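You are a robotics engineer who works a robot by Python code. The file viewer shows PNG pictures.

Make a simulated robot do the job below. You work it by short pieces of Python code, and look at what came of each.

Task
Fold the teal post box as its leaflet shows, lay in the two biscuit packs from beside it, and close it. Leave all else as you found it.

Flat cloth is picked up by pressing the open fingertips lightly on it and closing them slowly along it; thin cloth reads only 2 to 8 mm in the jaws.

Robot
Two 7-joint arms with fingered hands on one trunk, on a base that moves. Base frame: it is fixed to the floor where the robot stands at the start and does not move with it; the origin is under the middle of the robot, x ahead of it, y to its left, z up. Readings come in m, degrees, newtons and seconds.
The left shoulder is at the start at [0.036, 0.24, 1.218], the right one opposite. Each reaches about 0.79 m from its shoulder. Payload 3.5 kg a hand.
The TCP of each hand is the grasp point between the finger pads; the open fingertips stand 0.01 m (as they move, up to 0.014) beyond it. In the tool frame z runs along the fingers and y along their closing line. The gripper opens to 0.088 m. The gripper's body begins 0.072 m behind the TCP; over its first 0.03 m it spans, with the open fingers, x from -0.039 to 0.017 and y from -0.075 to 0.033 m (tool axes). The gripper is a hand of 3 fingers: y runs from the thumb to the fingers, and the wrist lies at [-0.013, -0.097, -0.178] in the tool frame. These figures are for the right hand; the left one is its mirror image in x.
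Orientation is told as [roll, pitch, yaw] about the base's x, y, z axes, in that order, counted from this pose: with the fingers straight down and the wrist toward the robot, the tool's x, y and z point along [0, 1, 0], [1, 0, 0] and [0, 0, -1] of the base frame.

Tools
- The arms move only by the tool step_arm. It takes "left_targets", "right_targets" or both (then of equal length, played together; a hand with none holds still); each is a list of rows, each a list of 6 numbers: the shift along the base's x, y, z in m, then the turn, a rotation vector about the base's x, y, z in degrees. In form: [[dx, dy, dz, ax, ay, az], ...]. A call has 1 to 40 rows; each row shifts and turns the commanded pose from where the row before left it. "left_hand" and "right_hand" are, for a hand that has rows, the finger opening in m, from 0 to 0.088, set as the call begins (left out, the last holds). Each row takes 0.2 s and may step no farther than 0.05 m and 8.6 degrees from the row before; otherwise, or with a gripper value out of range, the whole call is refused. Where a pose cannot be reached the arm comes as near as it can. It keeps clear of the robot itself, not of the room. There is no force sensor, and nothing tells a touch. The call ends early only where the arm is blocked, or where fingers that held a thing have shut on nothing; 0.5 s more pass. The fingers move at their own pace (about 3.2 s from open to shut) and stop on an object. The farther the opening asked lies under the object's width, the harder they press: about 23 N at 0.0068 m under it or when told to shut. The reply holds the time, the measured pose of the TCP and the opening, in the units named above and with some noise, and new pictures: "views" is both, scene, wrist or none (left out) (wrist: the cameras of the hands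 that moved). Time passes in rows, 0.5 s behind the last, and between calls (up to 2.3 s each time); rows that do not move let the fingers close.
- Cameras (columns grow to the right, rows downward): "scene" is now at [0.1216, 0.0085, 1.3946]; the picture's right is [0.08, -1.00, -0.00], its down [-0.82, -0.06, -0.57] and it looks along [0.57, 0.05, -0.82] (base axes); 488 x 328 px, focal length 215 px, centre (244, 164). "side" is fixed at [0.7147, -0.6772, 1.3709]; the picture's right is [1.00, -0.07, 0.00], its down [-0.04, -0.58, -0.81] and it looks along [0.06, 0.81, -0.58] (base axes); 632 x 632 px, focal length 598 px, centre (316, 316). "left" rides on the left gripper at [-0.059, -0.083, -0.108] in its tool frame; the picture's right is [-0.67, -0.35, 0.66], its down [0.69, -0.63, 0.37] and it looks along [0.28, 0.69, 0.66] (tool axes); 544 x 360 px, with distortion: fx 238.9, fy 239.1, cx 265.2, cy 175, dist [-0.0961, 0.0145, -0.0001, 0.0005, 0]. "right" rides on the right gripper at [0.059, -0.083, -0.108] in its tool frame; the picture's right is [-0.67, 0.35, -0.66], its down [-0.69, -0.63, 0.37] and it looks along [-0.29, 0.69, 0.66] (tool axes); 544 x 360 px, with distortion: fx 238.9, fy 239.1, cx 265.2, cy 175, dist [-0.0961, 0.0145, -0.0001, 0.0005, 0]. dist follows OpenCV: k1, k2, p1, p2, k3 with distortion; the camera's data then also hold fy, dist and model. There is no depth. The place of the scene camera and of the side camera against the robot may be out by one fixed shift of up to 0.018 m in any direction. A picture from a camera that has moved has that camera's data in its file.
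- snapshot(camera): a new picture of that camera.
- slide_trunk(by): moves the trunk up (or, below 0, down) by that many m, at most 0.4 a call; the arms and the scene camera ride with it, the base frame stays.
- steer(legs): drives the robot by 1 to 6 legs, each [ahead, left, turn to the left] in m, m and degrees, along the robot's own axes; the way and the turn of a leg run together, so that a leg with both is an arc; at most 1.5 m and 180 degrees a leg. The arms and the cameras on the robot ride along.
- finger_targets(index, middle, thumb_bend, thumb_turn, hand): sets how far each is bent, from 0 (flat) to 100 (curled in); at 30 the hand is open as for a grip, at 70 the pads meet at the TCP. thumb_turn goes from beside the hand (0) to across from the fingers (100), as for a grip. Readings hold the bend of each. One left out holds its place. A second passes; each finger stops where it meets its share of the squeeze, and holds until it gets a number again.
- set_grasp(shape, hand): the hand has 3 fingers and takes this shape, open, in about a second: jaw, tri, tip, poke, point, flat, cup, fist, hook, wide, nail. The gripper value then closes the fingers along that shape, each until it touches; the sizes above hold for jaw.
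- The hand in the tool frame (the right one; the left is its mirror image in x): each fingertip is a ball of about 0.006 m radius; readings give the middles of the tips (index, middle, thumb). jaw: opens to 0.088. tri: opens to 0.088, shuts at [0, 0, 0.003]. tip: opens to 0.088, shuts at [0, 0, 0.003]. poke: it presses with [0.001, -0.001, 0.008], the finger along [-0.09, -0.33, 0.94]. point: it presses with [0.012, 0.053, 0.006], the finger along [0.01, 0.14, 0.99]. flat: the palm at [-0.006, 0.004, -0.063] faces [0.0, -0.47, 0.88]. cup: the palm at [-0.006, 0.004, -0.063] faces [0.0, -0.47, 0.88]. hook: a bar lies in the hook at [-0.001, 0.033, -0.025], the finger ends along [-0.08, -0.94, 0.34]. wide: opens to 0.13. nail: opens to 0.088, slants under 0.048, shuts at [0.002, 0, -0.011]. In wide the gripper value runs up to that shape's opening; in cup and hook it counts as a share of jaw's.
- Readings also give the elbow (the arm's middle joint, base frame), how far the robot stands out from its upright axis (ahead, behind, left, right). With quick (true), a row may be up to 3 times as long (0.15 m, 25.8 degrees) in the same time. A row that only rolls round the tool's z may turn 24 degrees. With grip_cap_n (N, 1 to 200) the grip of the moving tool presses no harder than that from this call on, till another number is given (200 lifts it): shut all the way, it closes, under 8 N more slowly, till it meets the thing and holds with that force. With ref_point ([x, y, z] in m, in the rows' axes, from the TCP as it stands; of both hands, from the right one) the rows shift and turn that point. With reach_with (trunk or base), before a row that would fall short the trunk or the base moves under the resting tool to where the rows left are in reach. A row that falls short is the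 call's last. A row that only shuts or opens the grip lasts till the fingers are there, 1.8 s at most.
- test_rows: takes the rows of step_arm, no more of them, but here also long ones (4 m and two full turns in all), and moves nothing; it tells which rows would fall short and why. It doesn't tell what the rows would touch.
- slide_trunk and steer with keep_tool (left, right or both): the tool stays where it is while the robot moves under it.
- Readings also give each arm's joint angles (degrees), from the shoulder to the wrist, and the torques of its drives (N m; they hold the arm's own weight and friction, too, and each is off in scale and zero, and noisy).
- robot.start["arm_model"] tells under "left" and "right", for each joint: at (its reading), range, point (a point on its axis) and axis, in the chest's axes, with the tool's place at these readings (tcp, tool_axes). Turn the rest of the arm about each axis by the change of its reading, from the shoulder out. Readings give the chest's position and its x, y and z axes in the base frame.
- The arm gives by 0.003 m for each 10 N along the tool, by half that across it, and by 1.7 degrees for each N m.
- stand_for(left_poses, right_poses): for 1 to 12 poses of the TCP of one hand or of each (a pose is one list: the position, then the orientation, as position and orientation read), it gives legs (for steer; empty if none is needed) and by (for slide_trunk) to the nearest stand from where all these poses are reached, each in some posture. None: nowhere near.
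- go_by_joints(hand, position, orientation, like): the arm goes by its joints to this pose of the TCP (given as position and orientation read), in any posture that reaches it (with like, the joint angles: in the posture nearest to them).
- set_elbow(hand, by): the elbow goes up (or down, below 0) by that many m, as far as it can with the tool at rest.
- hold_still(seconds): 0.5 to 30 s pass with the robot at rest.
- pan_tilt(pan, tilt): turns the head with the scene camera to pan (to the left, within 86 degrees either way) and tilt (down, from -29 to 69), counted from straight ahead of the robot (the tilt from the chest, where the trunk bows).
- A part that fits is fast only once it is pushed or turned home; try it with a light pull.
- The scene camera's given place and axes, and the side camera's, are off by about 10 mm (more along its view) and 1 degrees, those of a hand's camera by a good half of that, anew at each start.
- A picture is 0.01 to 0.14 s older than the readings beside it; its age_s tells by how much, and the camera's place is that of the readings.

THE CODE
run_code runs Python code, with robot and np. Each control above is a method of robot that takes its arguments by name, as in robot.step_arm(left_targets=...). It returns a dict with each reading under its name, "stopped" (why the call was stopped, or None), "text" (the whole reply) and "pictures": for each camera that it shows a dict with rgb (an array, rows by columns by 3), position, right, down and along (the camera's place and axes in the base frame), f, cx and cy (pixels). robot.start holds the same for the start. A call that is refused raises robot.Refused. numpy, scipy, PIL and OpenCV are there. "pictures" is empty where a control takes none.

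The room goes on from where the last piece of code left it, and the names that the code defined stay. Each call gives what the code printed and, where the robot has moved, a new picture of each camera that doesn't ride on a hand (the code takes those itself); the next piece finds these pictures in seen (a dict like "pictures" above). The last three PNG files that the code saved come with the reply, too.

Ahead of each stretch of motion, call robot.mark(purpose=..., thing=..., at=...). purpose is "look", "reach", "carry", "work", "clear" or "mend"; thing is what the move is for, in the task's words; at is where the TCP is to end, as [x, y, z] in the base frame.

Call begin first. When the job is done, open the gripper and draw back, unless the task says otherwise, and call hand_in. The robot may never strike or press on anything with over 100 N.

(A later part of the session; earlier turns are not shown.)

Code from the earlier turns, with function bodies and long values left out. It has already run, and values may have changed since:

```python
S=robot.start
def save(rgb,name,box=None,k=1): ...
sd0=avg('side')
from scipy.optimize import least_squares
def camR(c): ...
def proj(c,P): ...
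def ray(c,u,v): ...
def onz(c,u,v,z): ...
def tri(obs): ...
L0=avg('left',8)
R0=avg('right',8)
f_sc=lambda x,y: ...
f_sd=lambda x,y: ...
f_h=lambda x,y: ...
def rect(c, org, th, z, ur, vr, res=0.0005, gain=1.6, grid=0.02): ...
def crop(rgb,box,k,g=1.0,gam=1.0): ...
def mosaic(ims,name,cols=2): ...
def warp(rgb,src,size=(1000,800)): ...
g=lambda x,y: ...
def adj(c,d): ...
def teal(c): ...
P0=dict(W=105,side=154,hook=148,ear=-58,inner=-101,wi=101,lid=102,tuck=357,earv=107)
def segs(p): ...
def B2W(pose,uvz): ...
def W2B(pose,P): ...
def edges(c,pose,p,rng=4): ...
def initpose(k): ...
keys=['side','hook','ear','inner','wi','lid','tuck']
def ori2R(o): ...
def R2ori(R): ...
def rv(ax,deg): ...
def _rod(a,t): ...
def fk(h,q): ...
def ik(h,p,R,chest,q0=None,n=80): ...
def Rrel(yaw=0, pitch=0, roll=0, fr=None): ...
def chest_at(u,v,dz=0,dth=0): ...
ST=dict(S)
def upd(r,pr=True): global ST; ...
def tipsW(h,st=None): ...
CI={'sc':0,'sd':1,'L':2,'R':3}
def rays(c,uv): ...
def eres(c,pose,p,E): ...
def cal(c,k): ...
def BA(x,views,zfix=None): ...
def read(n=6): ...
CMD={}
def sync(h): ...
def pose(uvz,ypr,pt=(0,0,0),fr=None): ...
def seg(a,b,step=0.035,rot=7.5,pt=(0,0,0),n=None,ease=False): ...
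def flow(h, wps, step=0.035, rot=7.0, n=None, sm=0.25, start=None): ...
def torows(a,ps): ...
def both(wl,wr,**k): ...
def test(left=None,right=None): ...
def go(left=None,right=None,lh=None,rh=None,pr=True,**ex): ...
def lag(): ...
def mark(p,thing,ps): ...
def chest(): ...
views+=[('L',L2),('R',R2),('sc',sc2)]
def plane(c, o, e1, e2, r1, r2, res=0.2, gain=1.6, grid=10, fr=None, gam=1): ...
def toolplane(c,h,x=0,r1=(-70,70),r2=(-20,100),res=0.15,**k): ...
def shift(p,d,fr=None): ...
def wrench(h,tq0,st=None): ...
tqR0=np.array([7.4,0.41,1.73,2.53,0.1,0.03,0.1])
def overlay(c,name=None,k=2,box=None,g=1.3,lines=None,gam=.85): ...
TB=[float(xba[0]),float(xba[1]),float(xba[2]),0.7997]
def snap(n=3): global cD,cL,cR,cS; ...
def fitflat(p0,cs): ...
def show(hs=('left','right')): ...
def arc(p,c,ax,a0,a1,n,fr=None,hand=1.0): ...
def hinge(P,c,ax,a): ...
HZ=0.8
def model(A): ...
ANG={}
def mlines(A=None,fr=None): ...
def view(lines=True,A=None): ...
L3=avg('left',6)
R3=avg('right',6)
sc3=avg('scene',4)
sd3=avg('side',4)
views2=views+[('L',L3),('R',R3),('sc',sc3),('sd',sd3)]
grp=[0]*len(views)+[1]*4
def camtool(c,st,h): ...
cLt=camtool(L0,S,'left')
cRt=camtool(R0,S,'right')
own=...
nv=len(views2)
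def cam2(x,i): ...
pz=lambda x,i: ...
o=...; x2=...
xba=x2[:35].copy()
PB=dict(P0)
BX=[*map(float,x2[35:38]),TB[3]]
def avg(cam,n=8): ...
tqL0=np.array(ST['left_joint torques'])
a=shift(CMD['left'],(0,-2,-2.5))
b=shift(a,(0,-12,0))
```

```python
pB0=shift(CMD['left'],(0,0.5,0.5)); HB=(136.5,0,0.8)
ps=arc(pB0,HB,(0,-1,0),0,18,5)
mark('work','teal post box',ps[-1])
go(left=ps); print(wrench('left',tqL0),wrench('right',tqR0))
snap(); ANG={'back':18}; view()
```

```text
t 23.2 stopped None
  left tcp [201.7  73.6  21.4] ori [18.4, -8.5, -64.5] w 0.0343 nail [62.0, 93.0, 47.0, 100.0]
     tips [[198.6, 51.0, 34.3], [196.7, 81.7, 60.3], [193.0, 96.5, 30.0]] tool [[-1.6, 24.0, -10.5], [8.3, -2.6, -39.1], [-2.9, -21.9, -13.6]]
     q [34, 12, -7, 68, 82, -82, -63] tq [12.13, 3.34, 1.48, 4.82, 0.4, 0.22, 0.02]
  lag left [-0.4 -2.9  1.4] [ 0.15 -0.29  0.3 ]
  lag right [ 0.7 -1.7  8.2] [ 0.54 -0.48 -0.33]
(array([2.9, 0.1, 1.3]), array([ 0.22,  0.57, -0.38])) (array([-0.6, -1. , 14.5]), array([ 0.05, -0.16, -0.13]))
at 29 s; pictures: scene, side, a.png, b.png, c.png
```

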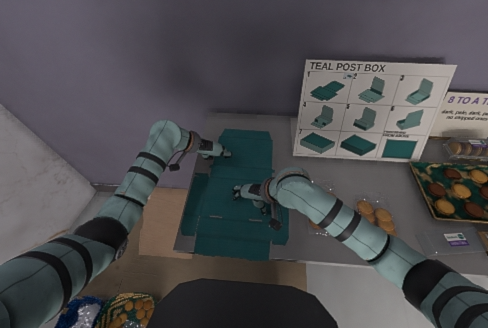

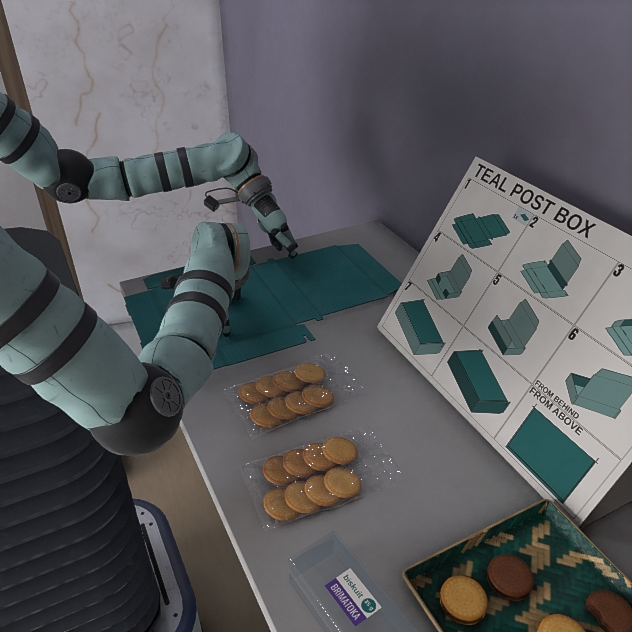

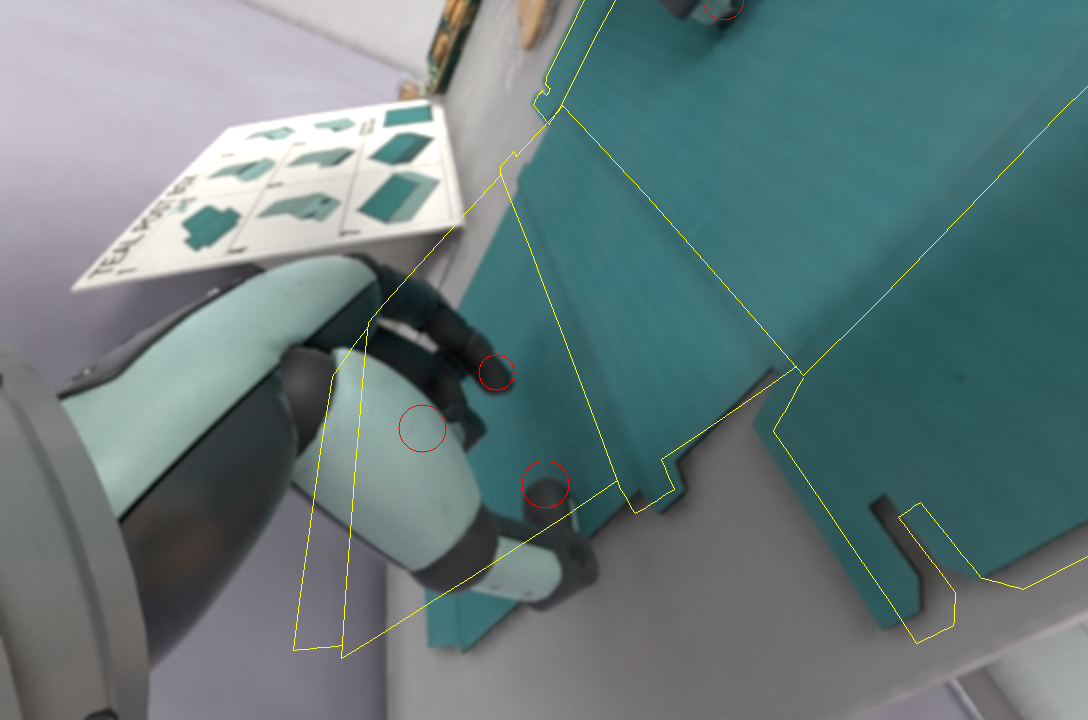

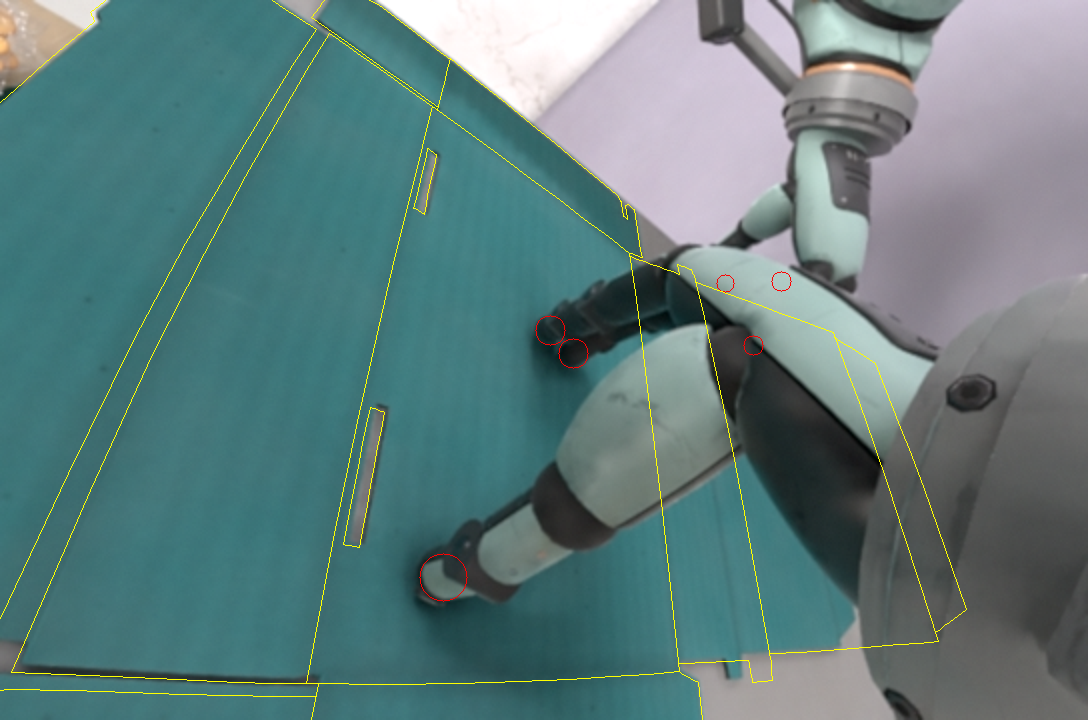

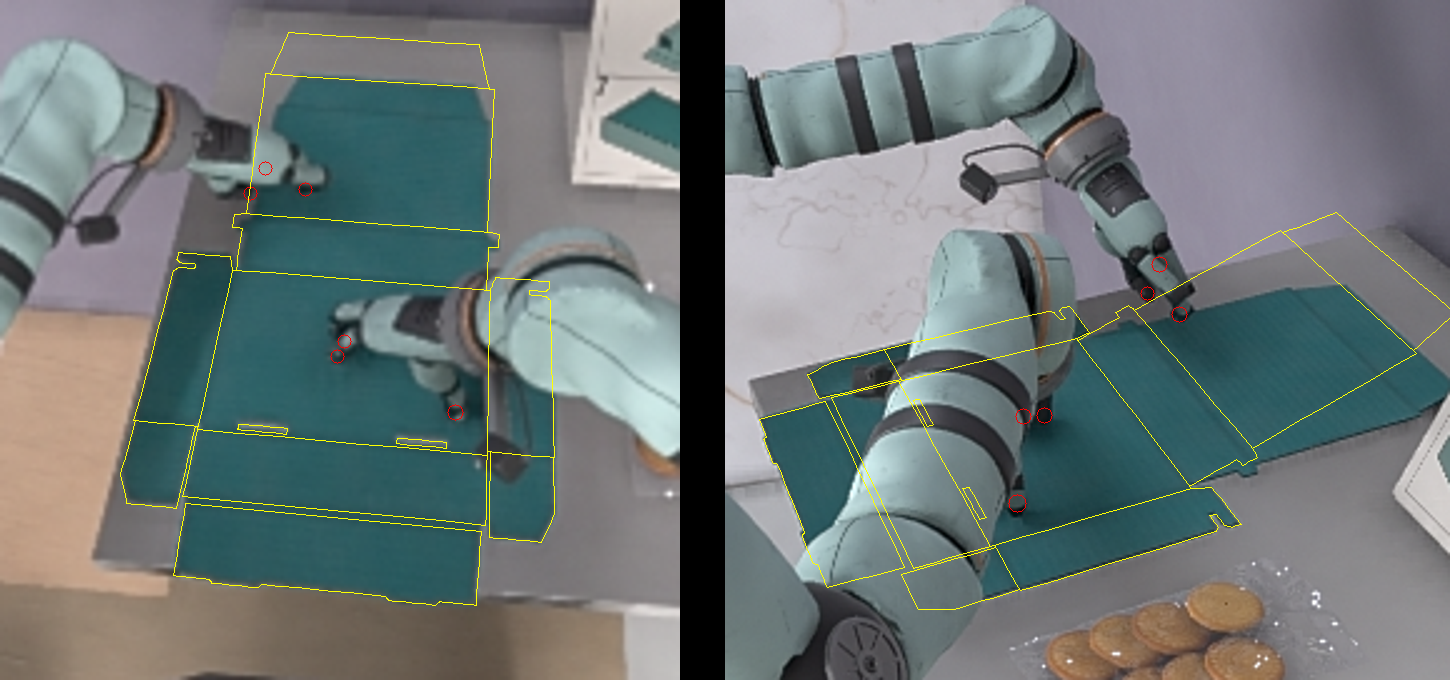

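```python
upd(robot.hold_still(seconds=0.5)); lag()
snap(1); BX=fitflat(BX,[cS,cD,cL,cR]); ANG={}; view()
```

```text
t 31.4 stopped None
  left tcp [202.5  76.1  20.3] ori [18.3, -8.5, -64.5] w 0.035 nail [62.0, 93.0, 42.0, 100.0]
     tips [[199.3, 53.5, 33.2], [197.5, 84.2, 59.2], [196.2, 101.0, 27.4]] tool [[-1.6, 24.0, -10.5], [8.3, -2.6, -39.1], [-0.9, -24.0, -11.6]]
     q [33, 12, -7, 68, 82, -82, -63] tq [12.5, 2.77, 1.73, 4.58, 0.36, 0.27, -0.02]
  right tcp [ 46.4 -35.9  10.1] ori [-0.2, -1.7, 86.5] w 0.0802 jaw [30.0, 30.0, 38.0, 97.0]
     tips [[61.8, 10.6, 9.1], [75.6, 5.7, 8.8], [25.3, -81.5, 7.1]] tool [[5.5, 48.6, 2.4], [-9.0, 50.0, 2.8], [0.0, -50.3, 1.5]]
     q [29, 22, -47, 100, 58, -70, 10] tq [2.44, 2.75, -1.03, -1.97, -0.14, -1.24, -0.05]
  lag left [ 0.4 -0.4  0.3] [ 0.15 -0.19  0.29]
  lag right [ 0.6 -0.3  7.6] [ 0.54 -0.48 -0.23]
[-17.9  17.1] -1.32 [(85, 0.41), (81, 0.57), (21, 0.59), (39, 0.4)]
at 33 s; pictures: scene, side, a.png, b.png, c.png
```

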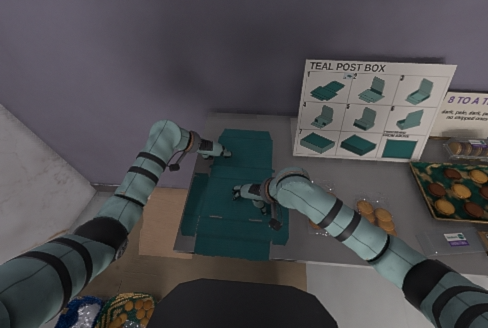

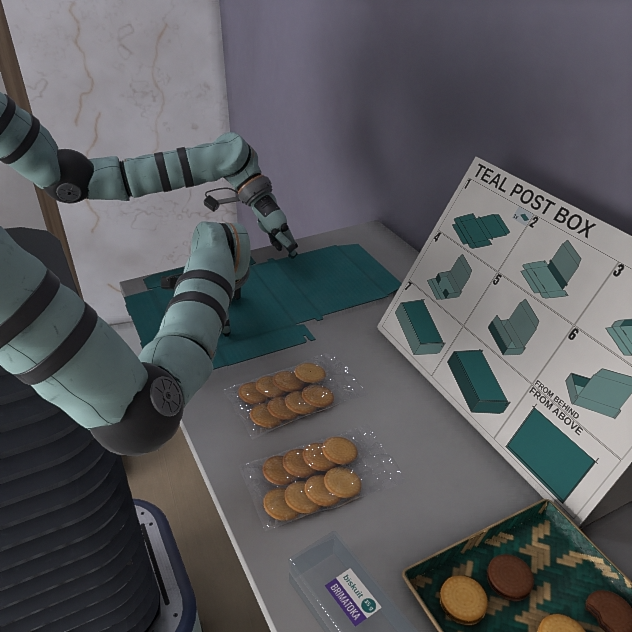

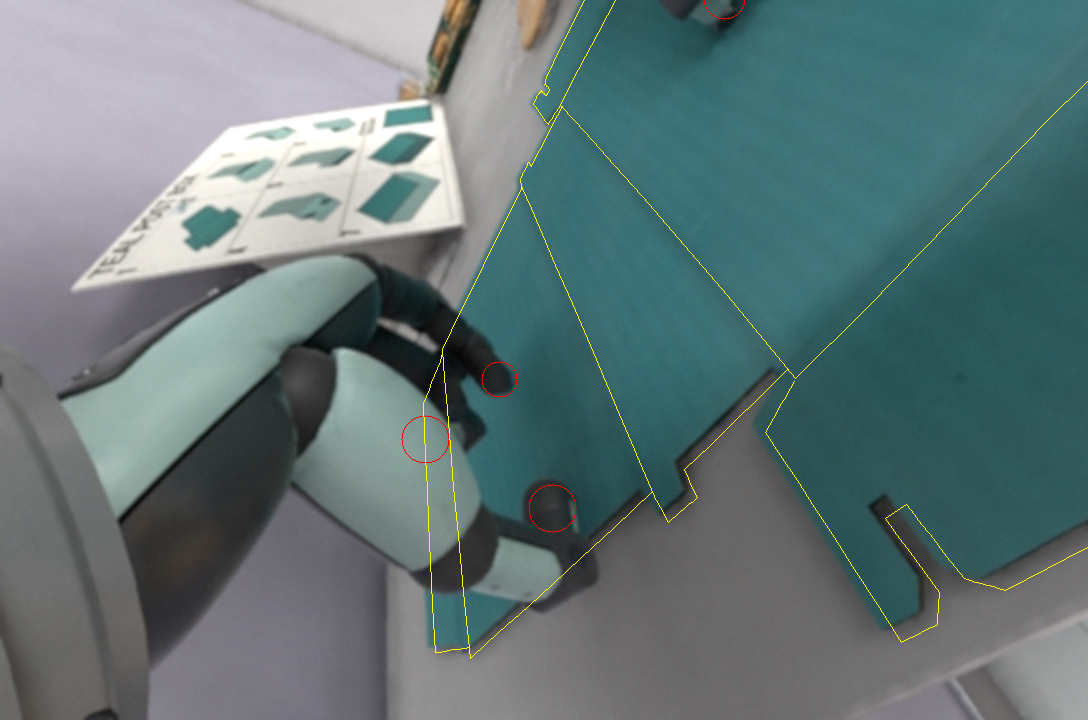

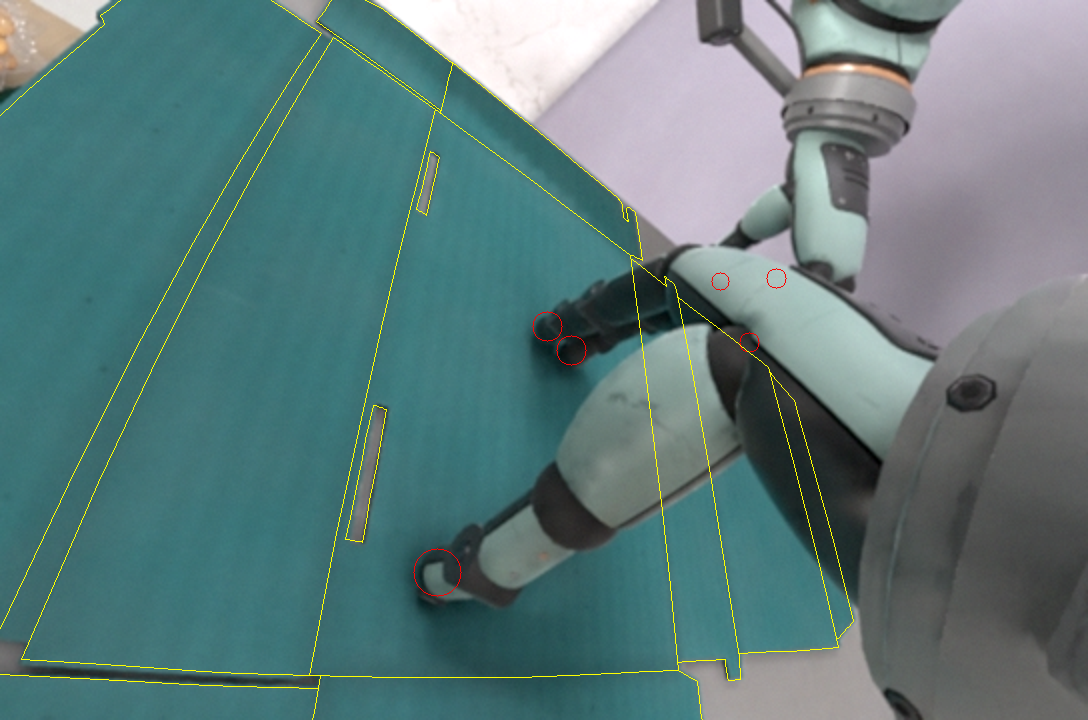

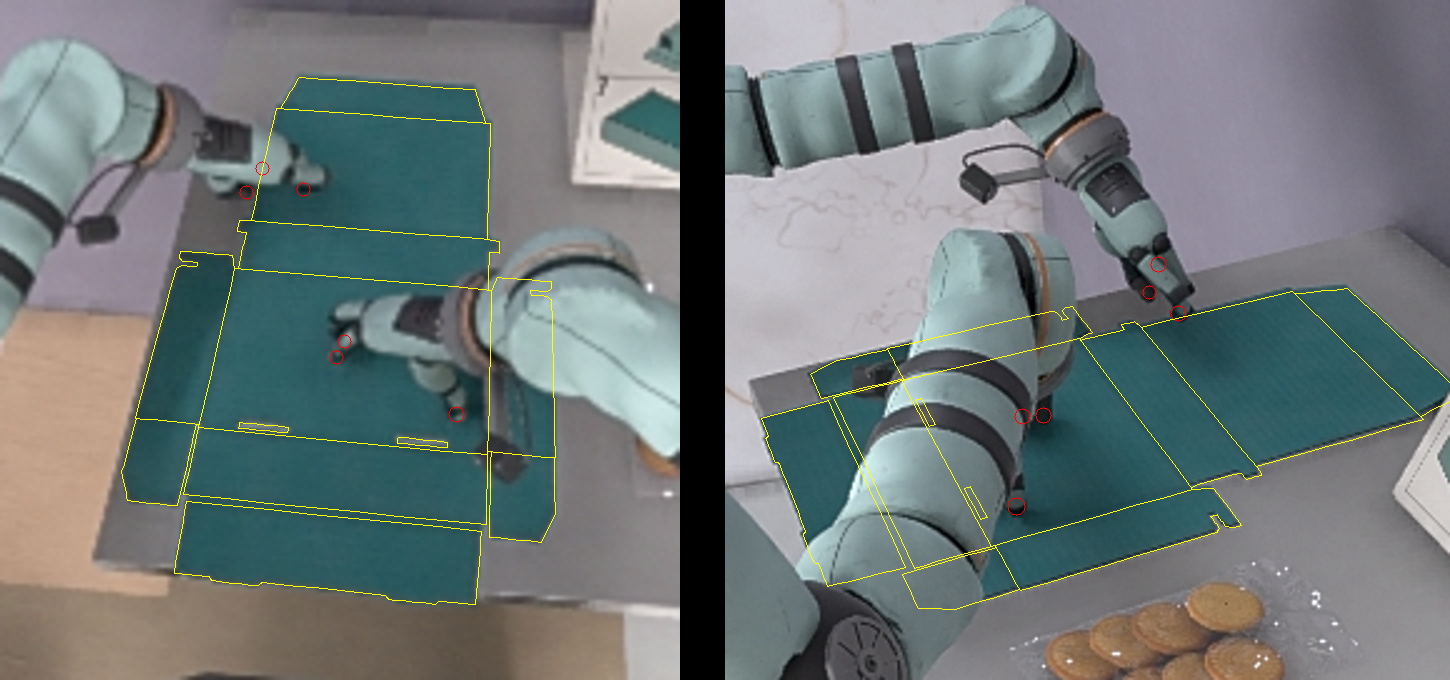

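```python
a=plane(cal(L0,'L'),(0,0,0),(0,-1,0),(1,0,0),(-220,200),(-160,450),0.6,1.4,20,fr=TB)
b=plane(cal(sd0,'sd'),(0,0,0),(0,-1,0),(1,0,0),(-220,200),(-160,450),0.6,1.4,20,fr=TB)
mosaic([a,b],'a.png')
plane(cL,(0,0,0),(0,-1,0),(1,0,0),(-200,-80),(80,260),0.2,1.6,10,fr=TB).save('b.png')
mosaic([plane(cal(c,k),(0,0,z),(0,-1,0),(1,0,0),(160,480),(-100,160),0.45,1.4,20,fr=TB) for z in (0,20) for c,k in ((sd0,'sd'),(sc3,'sc'))],'c.png')
```

```text
at 33 s; pictures: a.png, b.png, c.png
```

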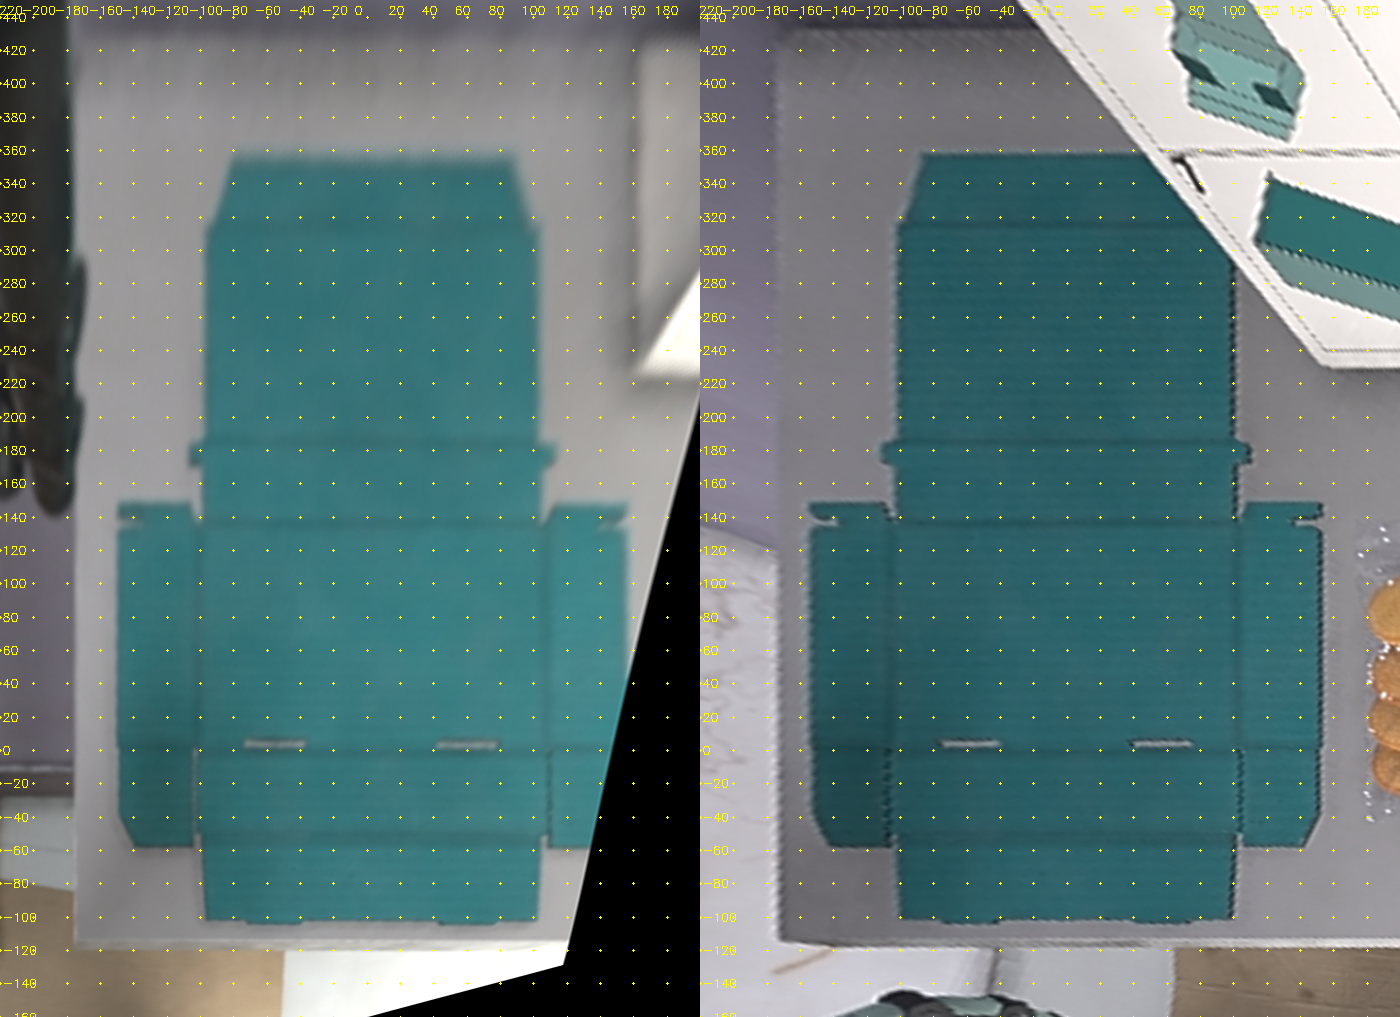

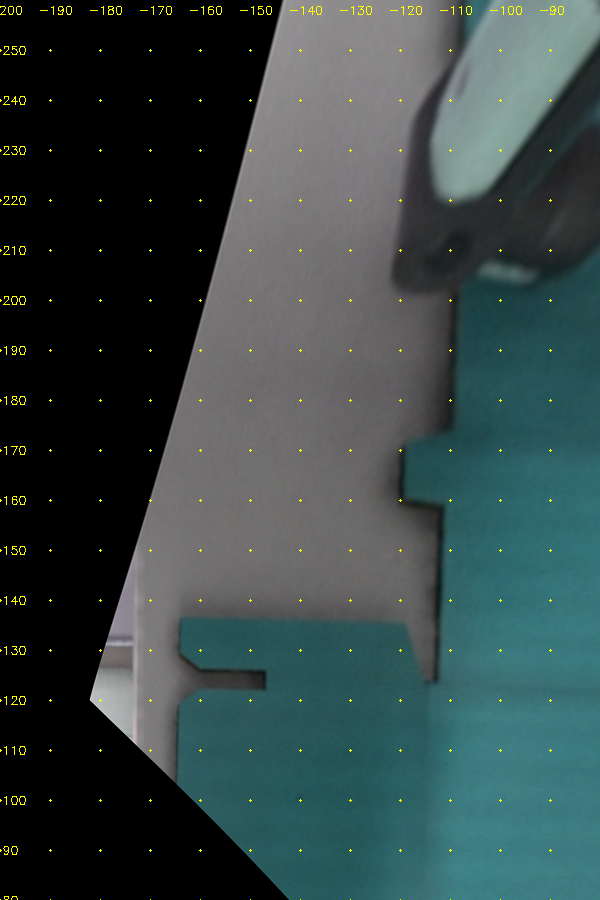

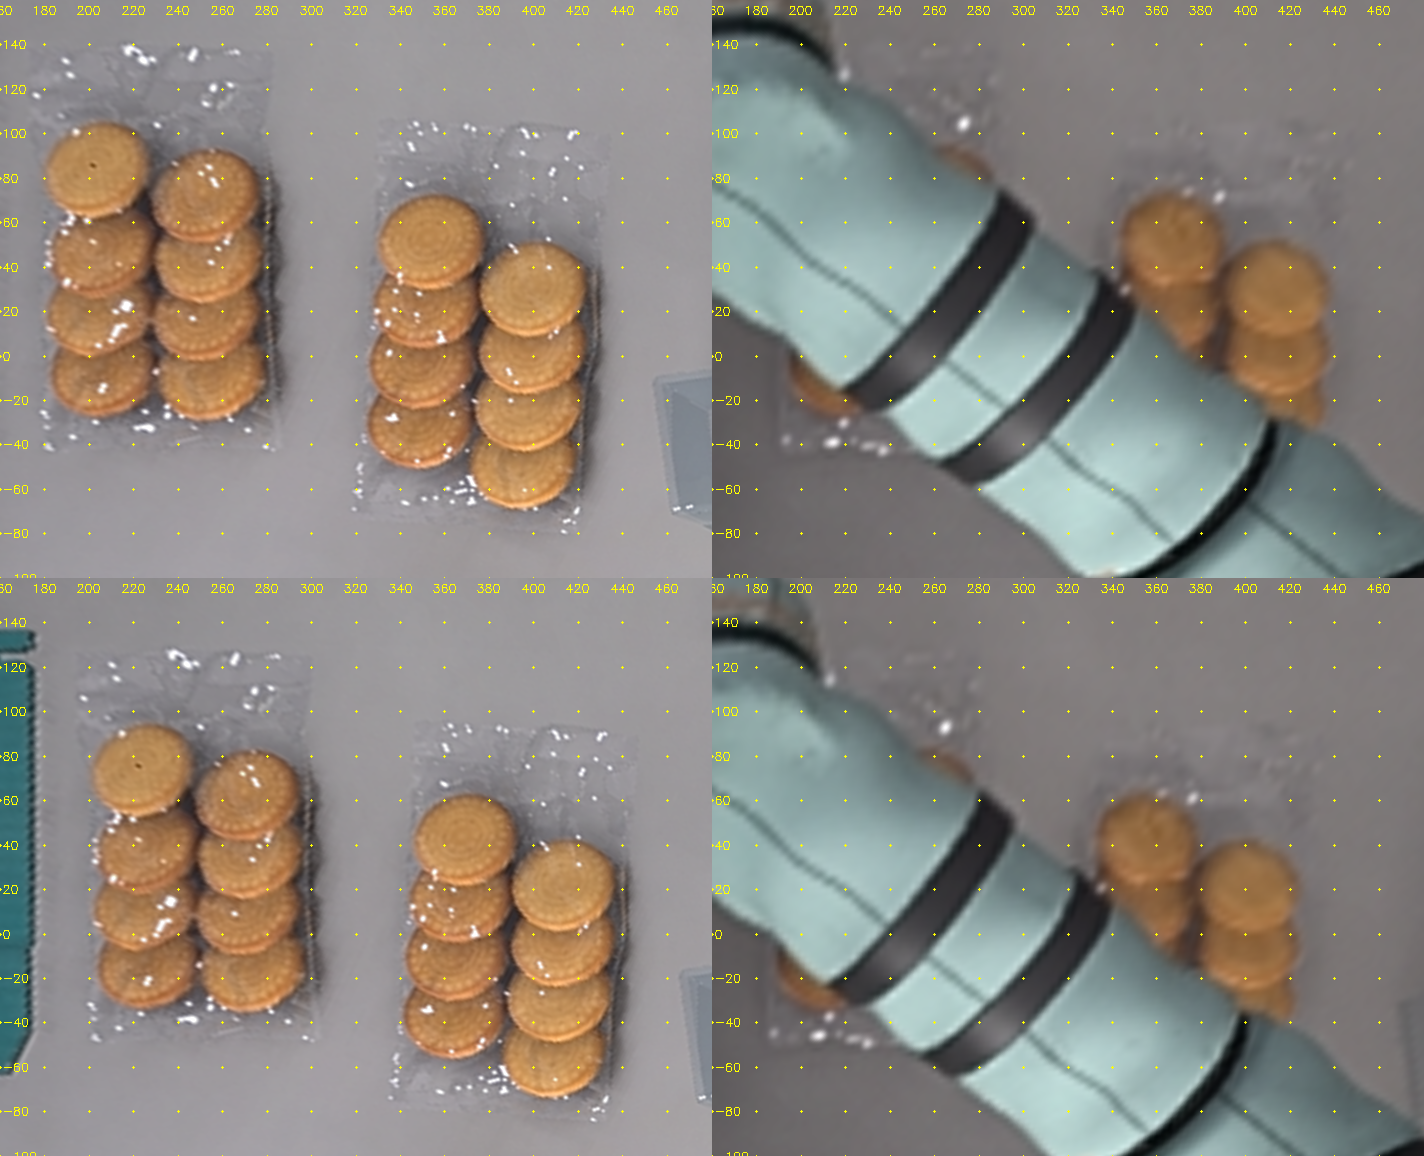

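```python
IT=(-12,89,-16)   # straight left index, first guess
preL=pose((150,235,12),(-58,22,0),IT,fr=TB)
upR=pose((52,-20,12),(68,0,0))
mark('mend','teal post box',preL)
m=both([shift(CMD['left'],(-5,40,10)),preL],[shift(CMD['right'],(0,0,13)),shift(upR,(0,0,4))]); test(**m)
go(**m,pr=False)
upd(robot.set_grasp(shape='wide',hand='right'),False)
upd(robot.finger_targets(index=0,middle=100,thumb_bend=70,thumb_turn=100,hand='left')); lag()
snap(1); view()
```

```text
9 rows: every row is in reach
left fingertips at the last pose, as now bent (base frame): [[0.604, 0.454, 0.782], [0.58, 0.482, 0.798], [0.567, 0.48, 0.765]]
right fingertips at the last pose, as now bent (base frame): [[0.623, 0.195, 0.813], [0.637, 0.195, 0.812], [0.626, 0.096, 0.815]]
t 39.2 stopped None
  left tcp [132.4 295.6 -38.2] ori [-0.3, -21.8, -35.3] w 0.0402 fingers [28.0, 100.0, 69.0, 100.0]
     tips [[153.2, 250.6, -10.3], [126.1, 320.1, 3.1], [130.9, 295.2, -33.9]] tool [[-7.8, 55.9, -7.7], [8.1, -6.8, -47.2], [-1.5, 1.2, -4.1]]
     q [22, 26, 14, 54, 107, -88, -68] tq [9.54, 7.68, 1.76, 4.25, 0.48, 0.14, -0.02]
  right tcp [ 53.1 -20.6  15.3] ori [0.1, -0.2, 88.8] w 0.1298 wide [13.0, 15.0, 0.0, 100.0]
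     tips [[75.1, 46.3, 27.6], [89.7, 41.1, 26.6], [25.7, -86.2, 27.9]] tool [[4.9, 70.3, -12.0], [-10.6, 71.0, -11.1], [0.6, -71.0, -12.8]]
     q [32, 20, -48, 97, 61, -72, 10] tq [8.73, 0.33, 3.31, 4.02, 0.13, 0.33, 0.14]
  lag left [ 1.7  3.3 -2. ] [0.02 0.34 0.3 ]
  lag right [ 1.1 -0.6 -0.7] [ 0.22  0.01 -0.17]
at 39 s; pictures: scene, side, a.png, b.png, c.png
```

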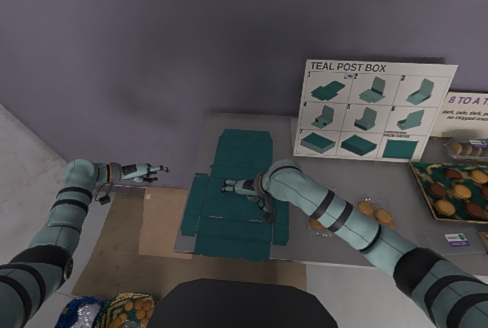

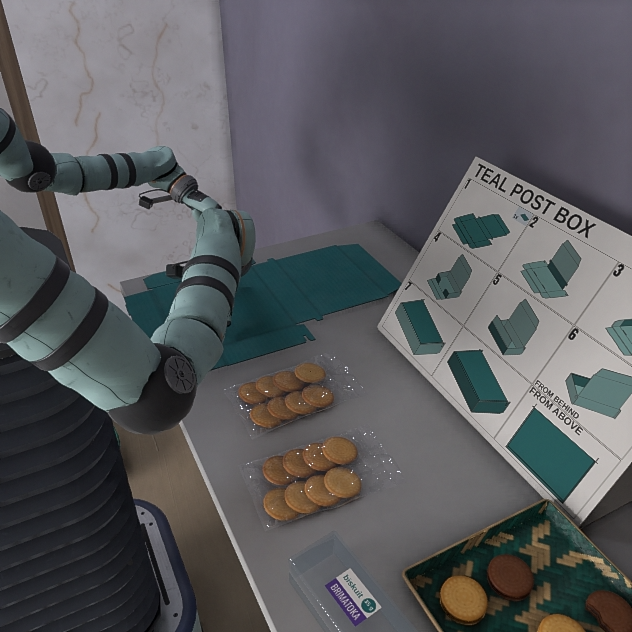

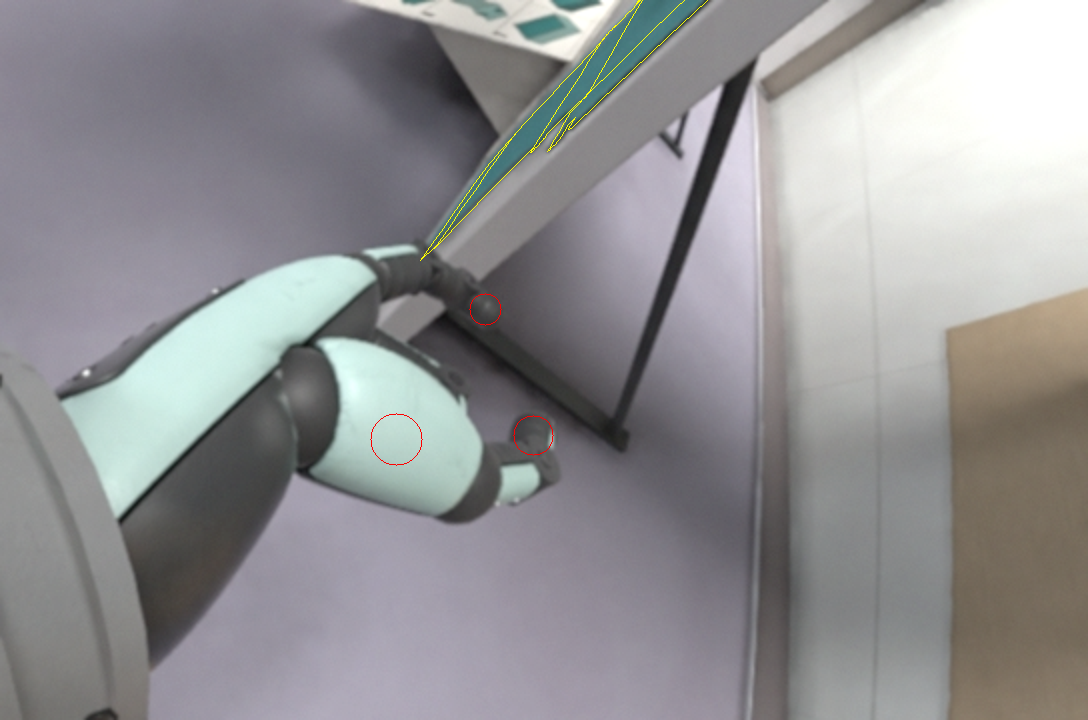

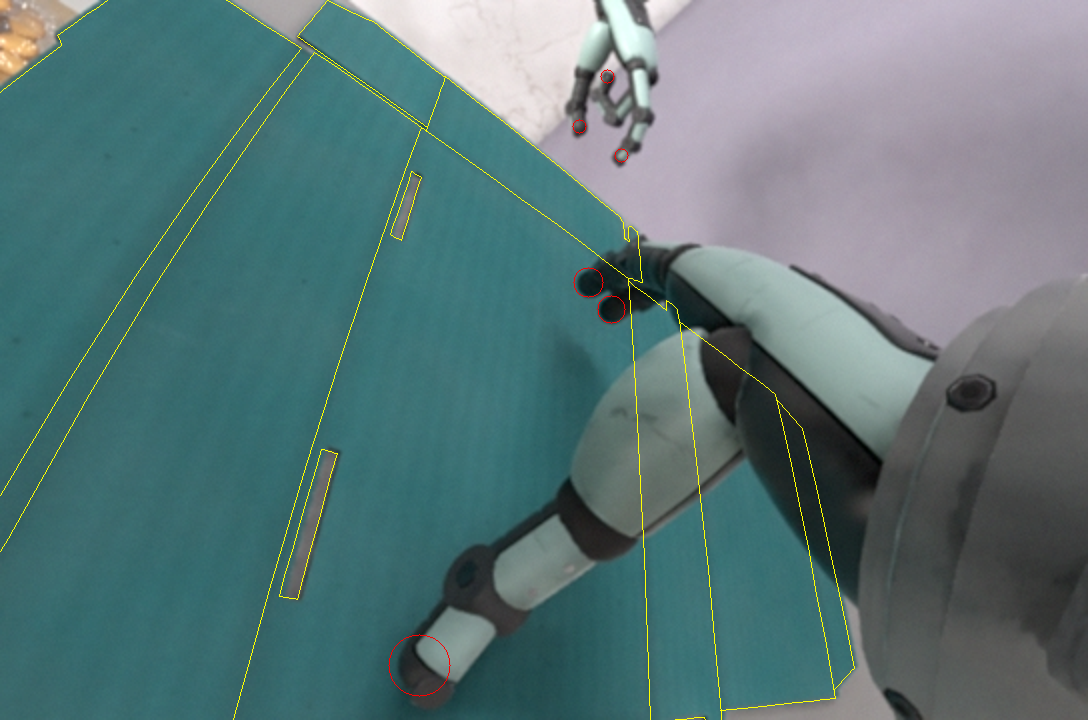

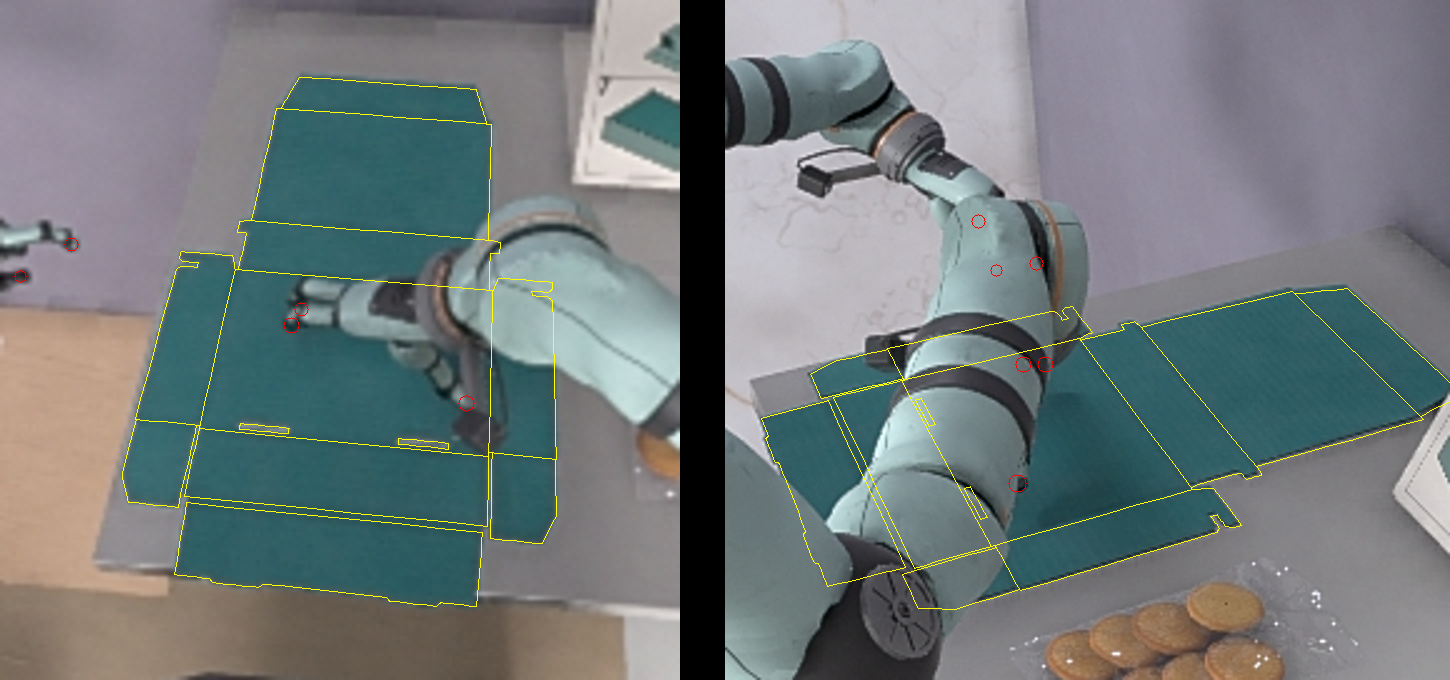

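```python
snap(4)
mosaic([toolplane(cR,'right',x=12,r1=(20,100),r2=(-20,70),res=0.14,gain=3,gam=.6),toolplane(cR,'right',x=6,r1=(-90,-10),r2=(-20,70),res=0.14,gain=2.5,gam=.7)],'a.png')
mosaic([crop(cR['rgb'],(275,105,365,175),8,3,.6),crop(cS['rgb'],(212,168,284,224),10,1.8,.7)],'b.png')
```

```text
at 39 s; pictures: a.png, b.png
```

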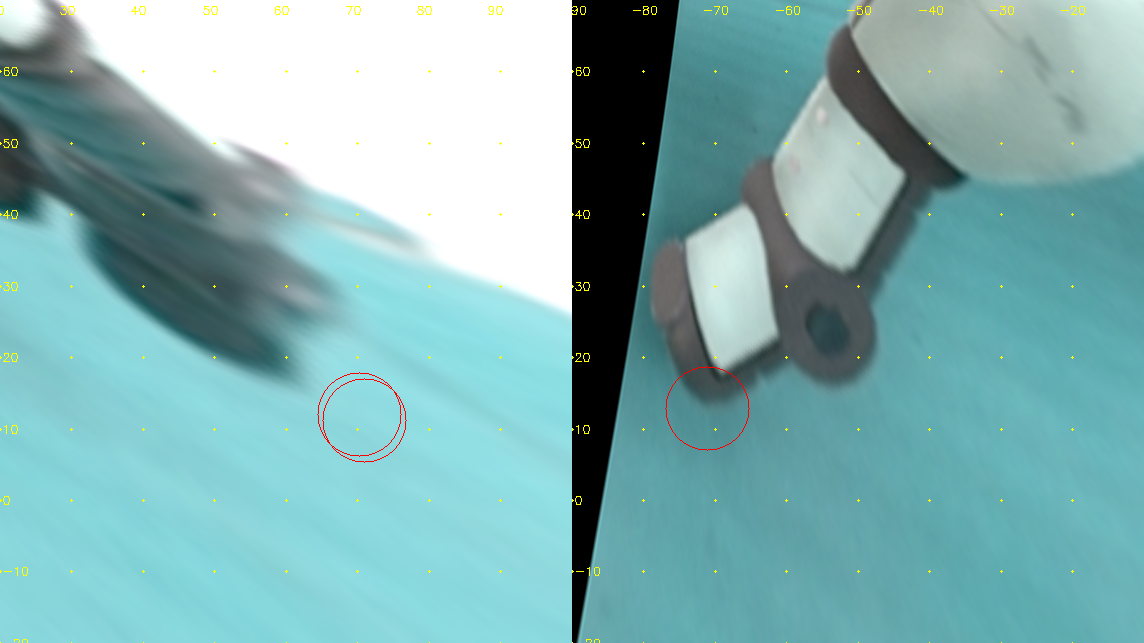

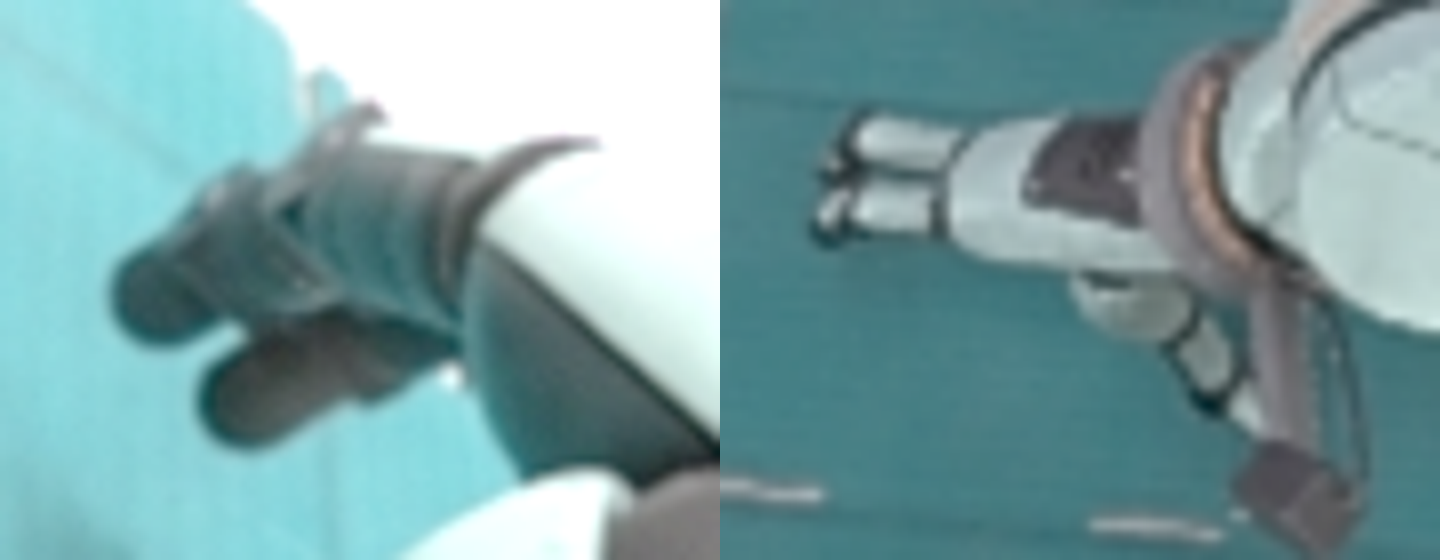

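```python
def frame(u,v,deg): return [*map(float,B2W(TB,[[u,v]])[0,:2]),TB[2]+np.radians(deg),TB[3]]
def carry(p,f0,f1):
    Rz=rv([0,0,1],np.degrees(f1[2]-f0[2])); return (B2W(f1,W2B(f0,p[0]))[0],Rz@p[1])
F1=frame(-40,58,12)
a=shift(CMD['right'],(0,0,-24.5)); b=carry(a,BX,F1)
ps=seg(CMD['right'],a,n=4,ease=True)+seg(a,b,n=8,ease=True); test(right=ps)
mark('work','teal post box',b); tqR0=np.array(ST['right_joint torques'])
go(right=ps); show(['left']); print(wrench('right',tqR0))
snap(1); BX=fitflat(fitflat(F1,[cS,cD]),[cS,cD,cR]); view()
```

```text
12 rows: every row is in reach
right fingertips at the last pose, as now bent (base frame): [[0.57, 0.255, 0.803], [0.585, 0.259, 0.802], [0.605, 0.118, 0.804]]
t 42.1 stopped None
  right tcp [32.9 31.8 -5.2] ori [0.0, -0.8, 102.1] w 0.1295 wide [13.0, 15.0, 0.0, 100.0]
     tips [[38.9, 101.8, 7.8], [54.3, 100.1, 6.9], [21.6, -38.7, 6.0]] tool [[4.9, 70.3, -12.0], [-10.6, 71.0, -11.1], [0.3, -71.2, -12.2]]
     q [37, 14, -54, 87, 66, -68, -4] tq [5.39, 0.2, 0.08, 1.09, 0.21, -0.75, 0.1]
  lag left [ 0.9  1.8 -1.9] [0.02 0.34 0.3 ]
  lag right [ 0.7 -1.2  3.3] [ 0.79 -0.14 -0.18]
t 42.1 stopped None
  left tcp [131.7 294.1 -38.1] ori [-0.3, -21.8, -35.3] w 0.0733 fingers [0.0, 100.0, 78.0, 99.0]
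     tips [[161.3, 231.7, 12.1], [125.4, 318.5, 3.2], [129.6, 295.7, -38.8]] tool [[-10.2, 82.1, -21.2], [8.1, -6.8, -47.2], [-0.9, -2.6, -0.3]]
     q [22, 26, 14, 53, 107, -88, -68] tq [9.98, 7.51, 2.02, 3.89, 0.48, 0.08, -0.04]
(array([ 1.9, -2. ,  9.6]), array([ 0.45, -0.25, -0.19]))
[-29.3  42.8] 3.68 [(89, 0.34), (68, 0.33)]
[-28.2  42.5] 3.65 [(89, 0.3), (68, 0.49), (23, 0.31)]
at 42 s; pictures: scene, side, a.png, b.png, c.png
```

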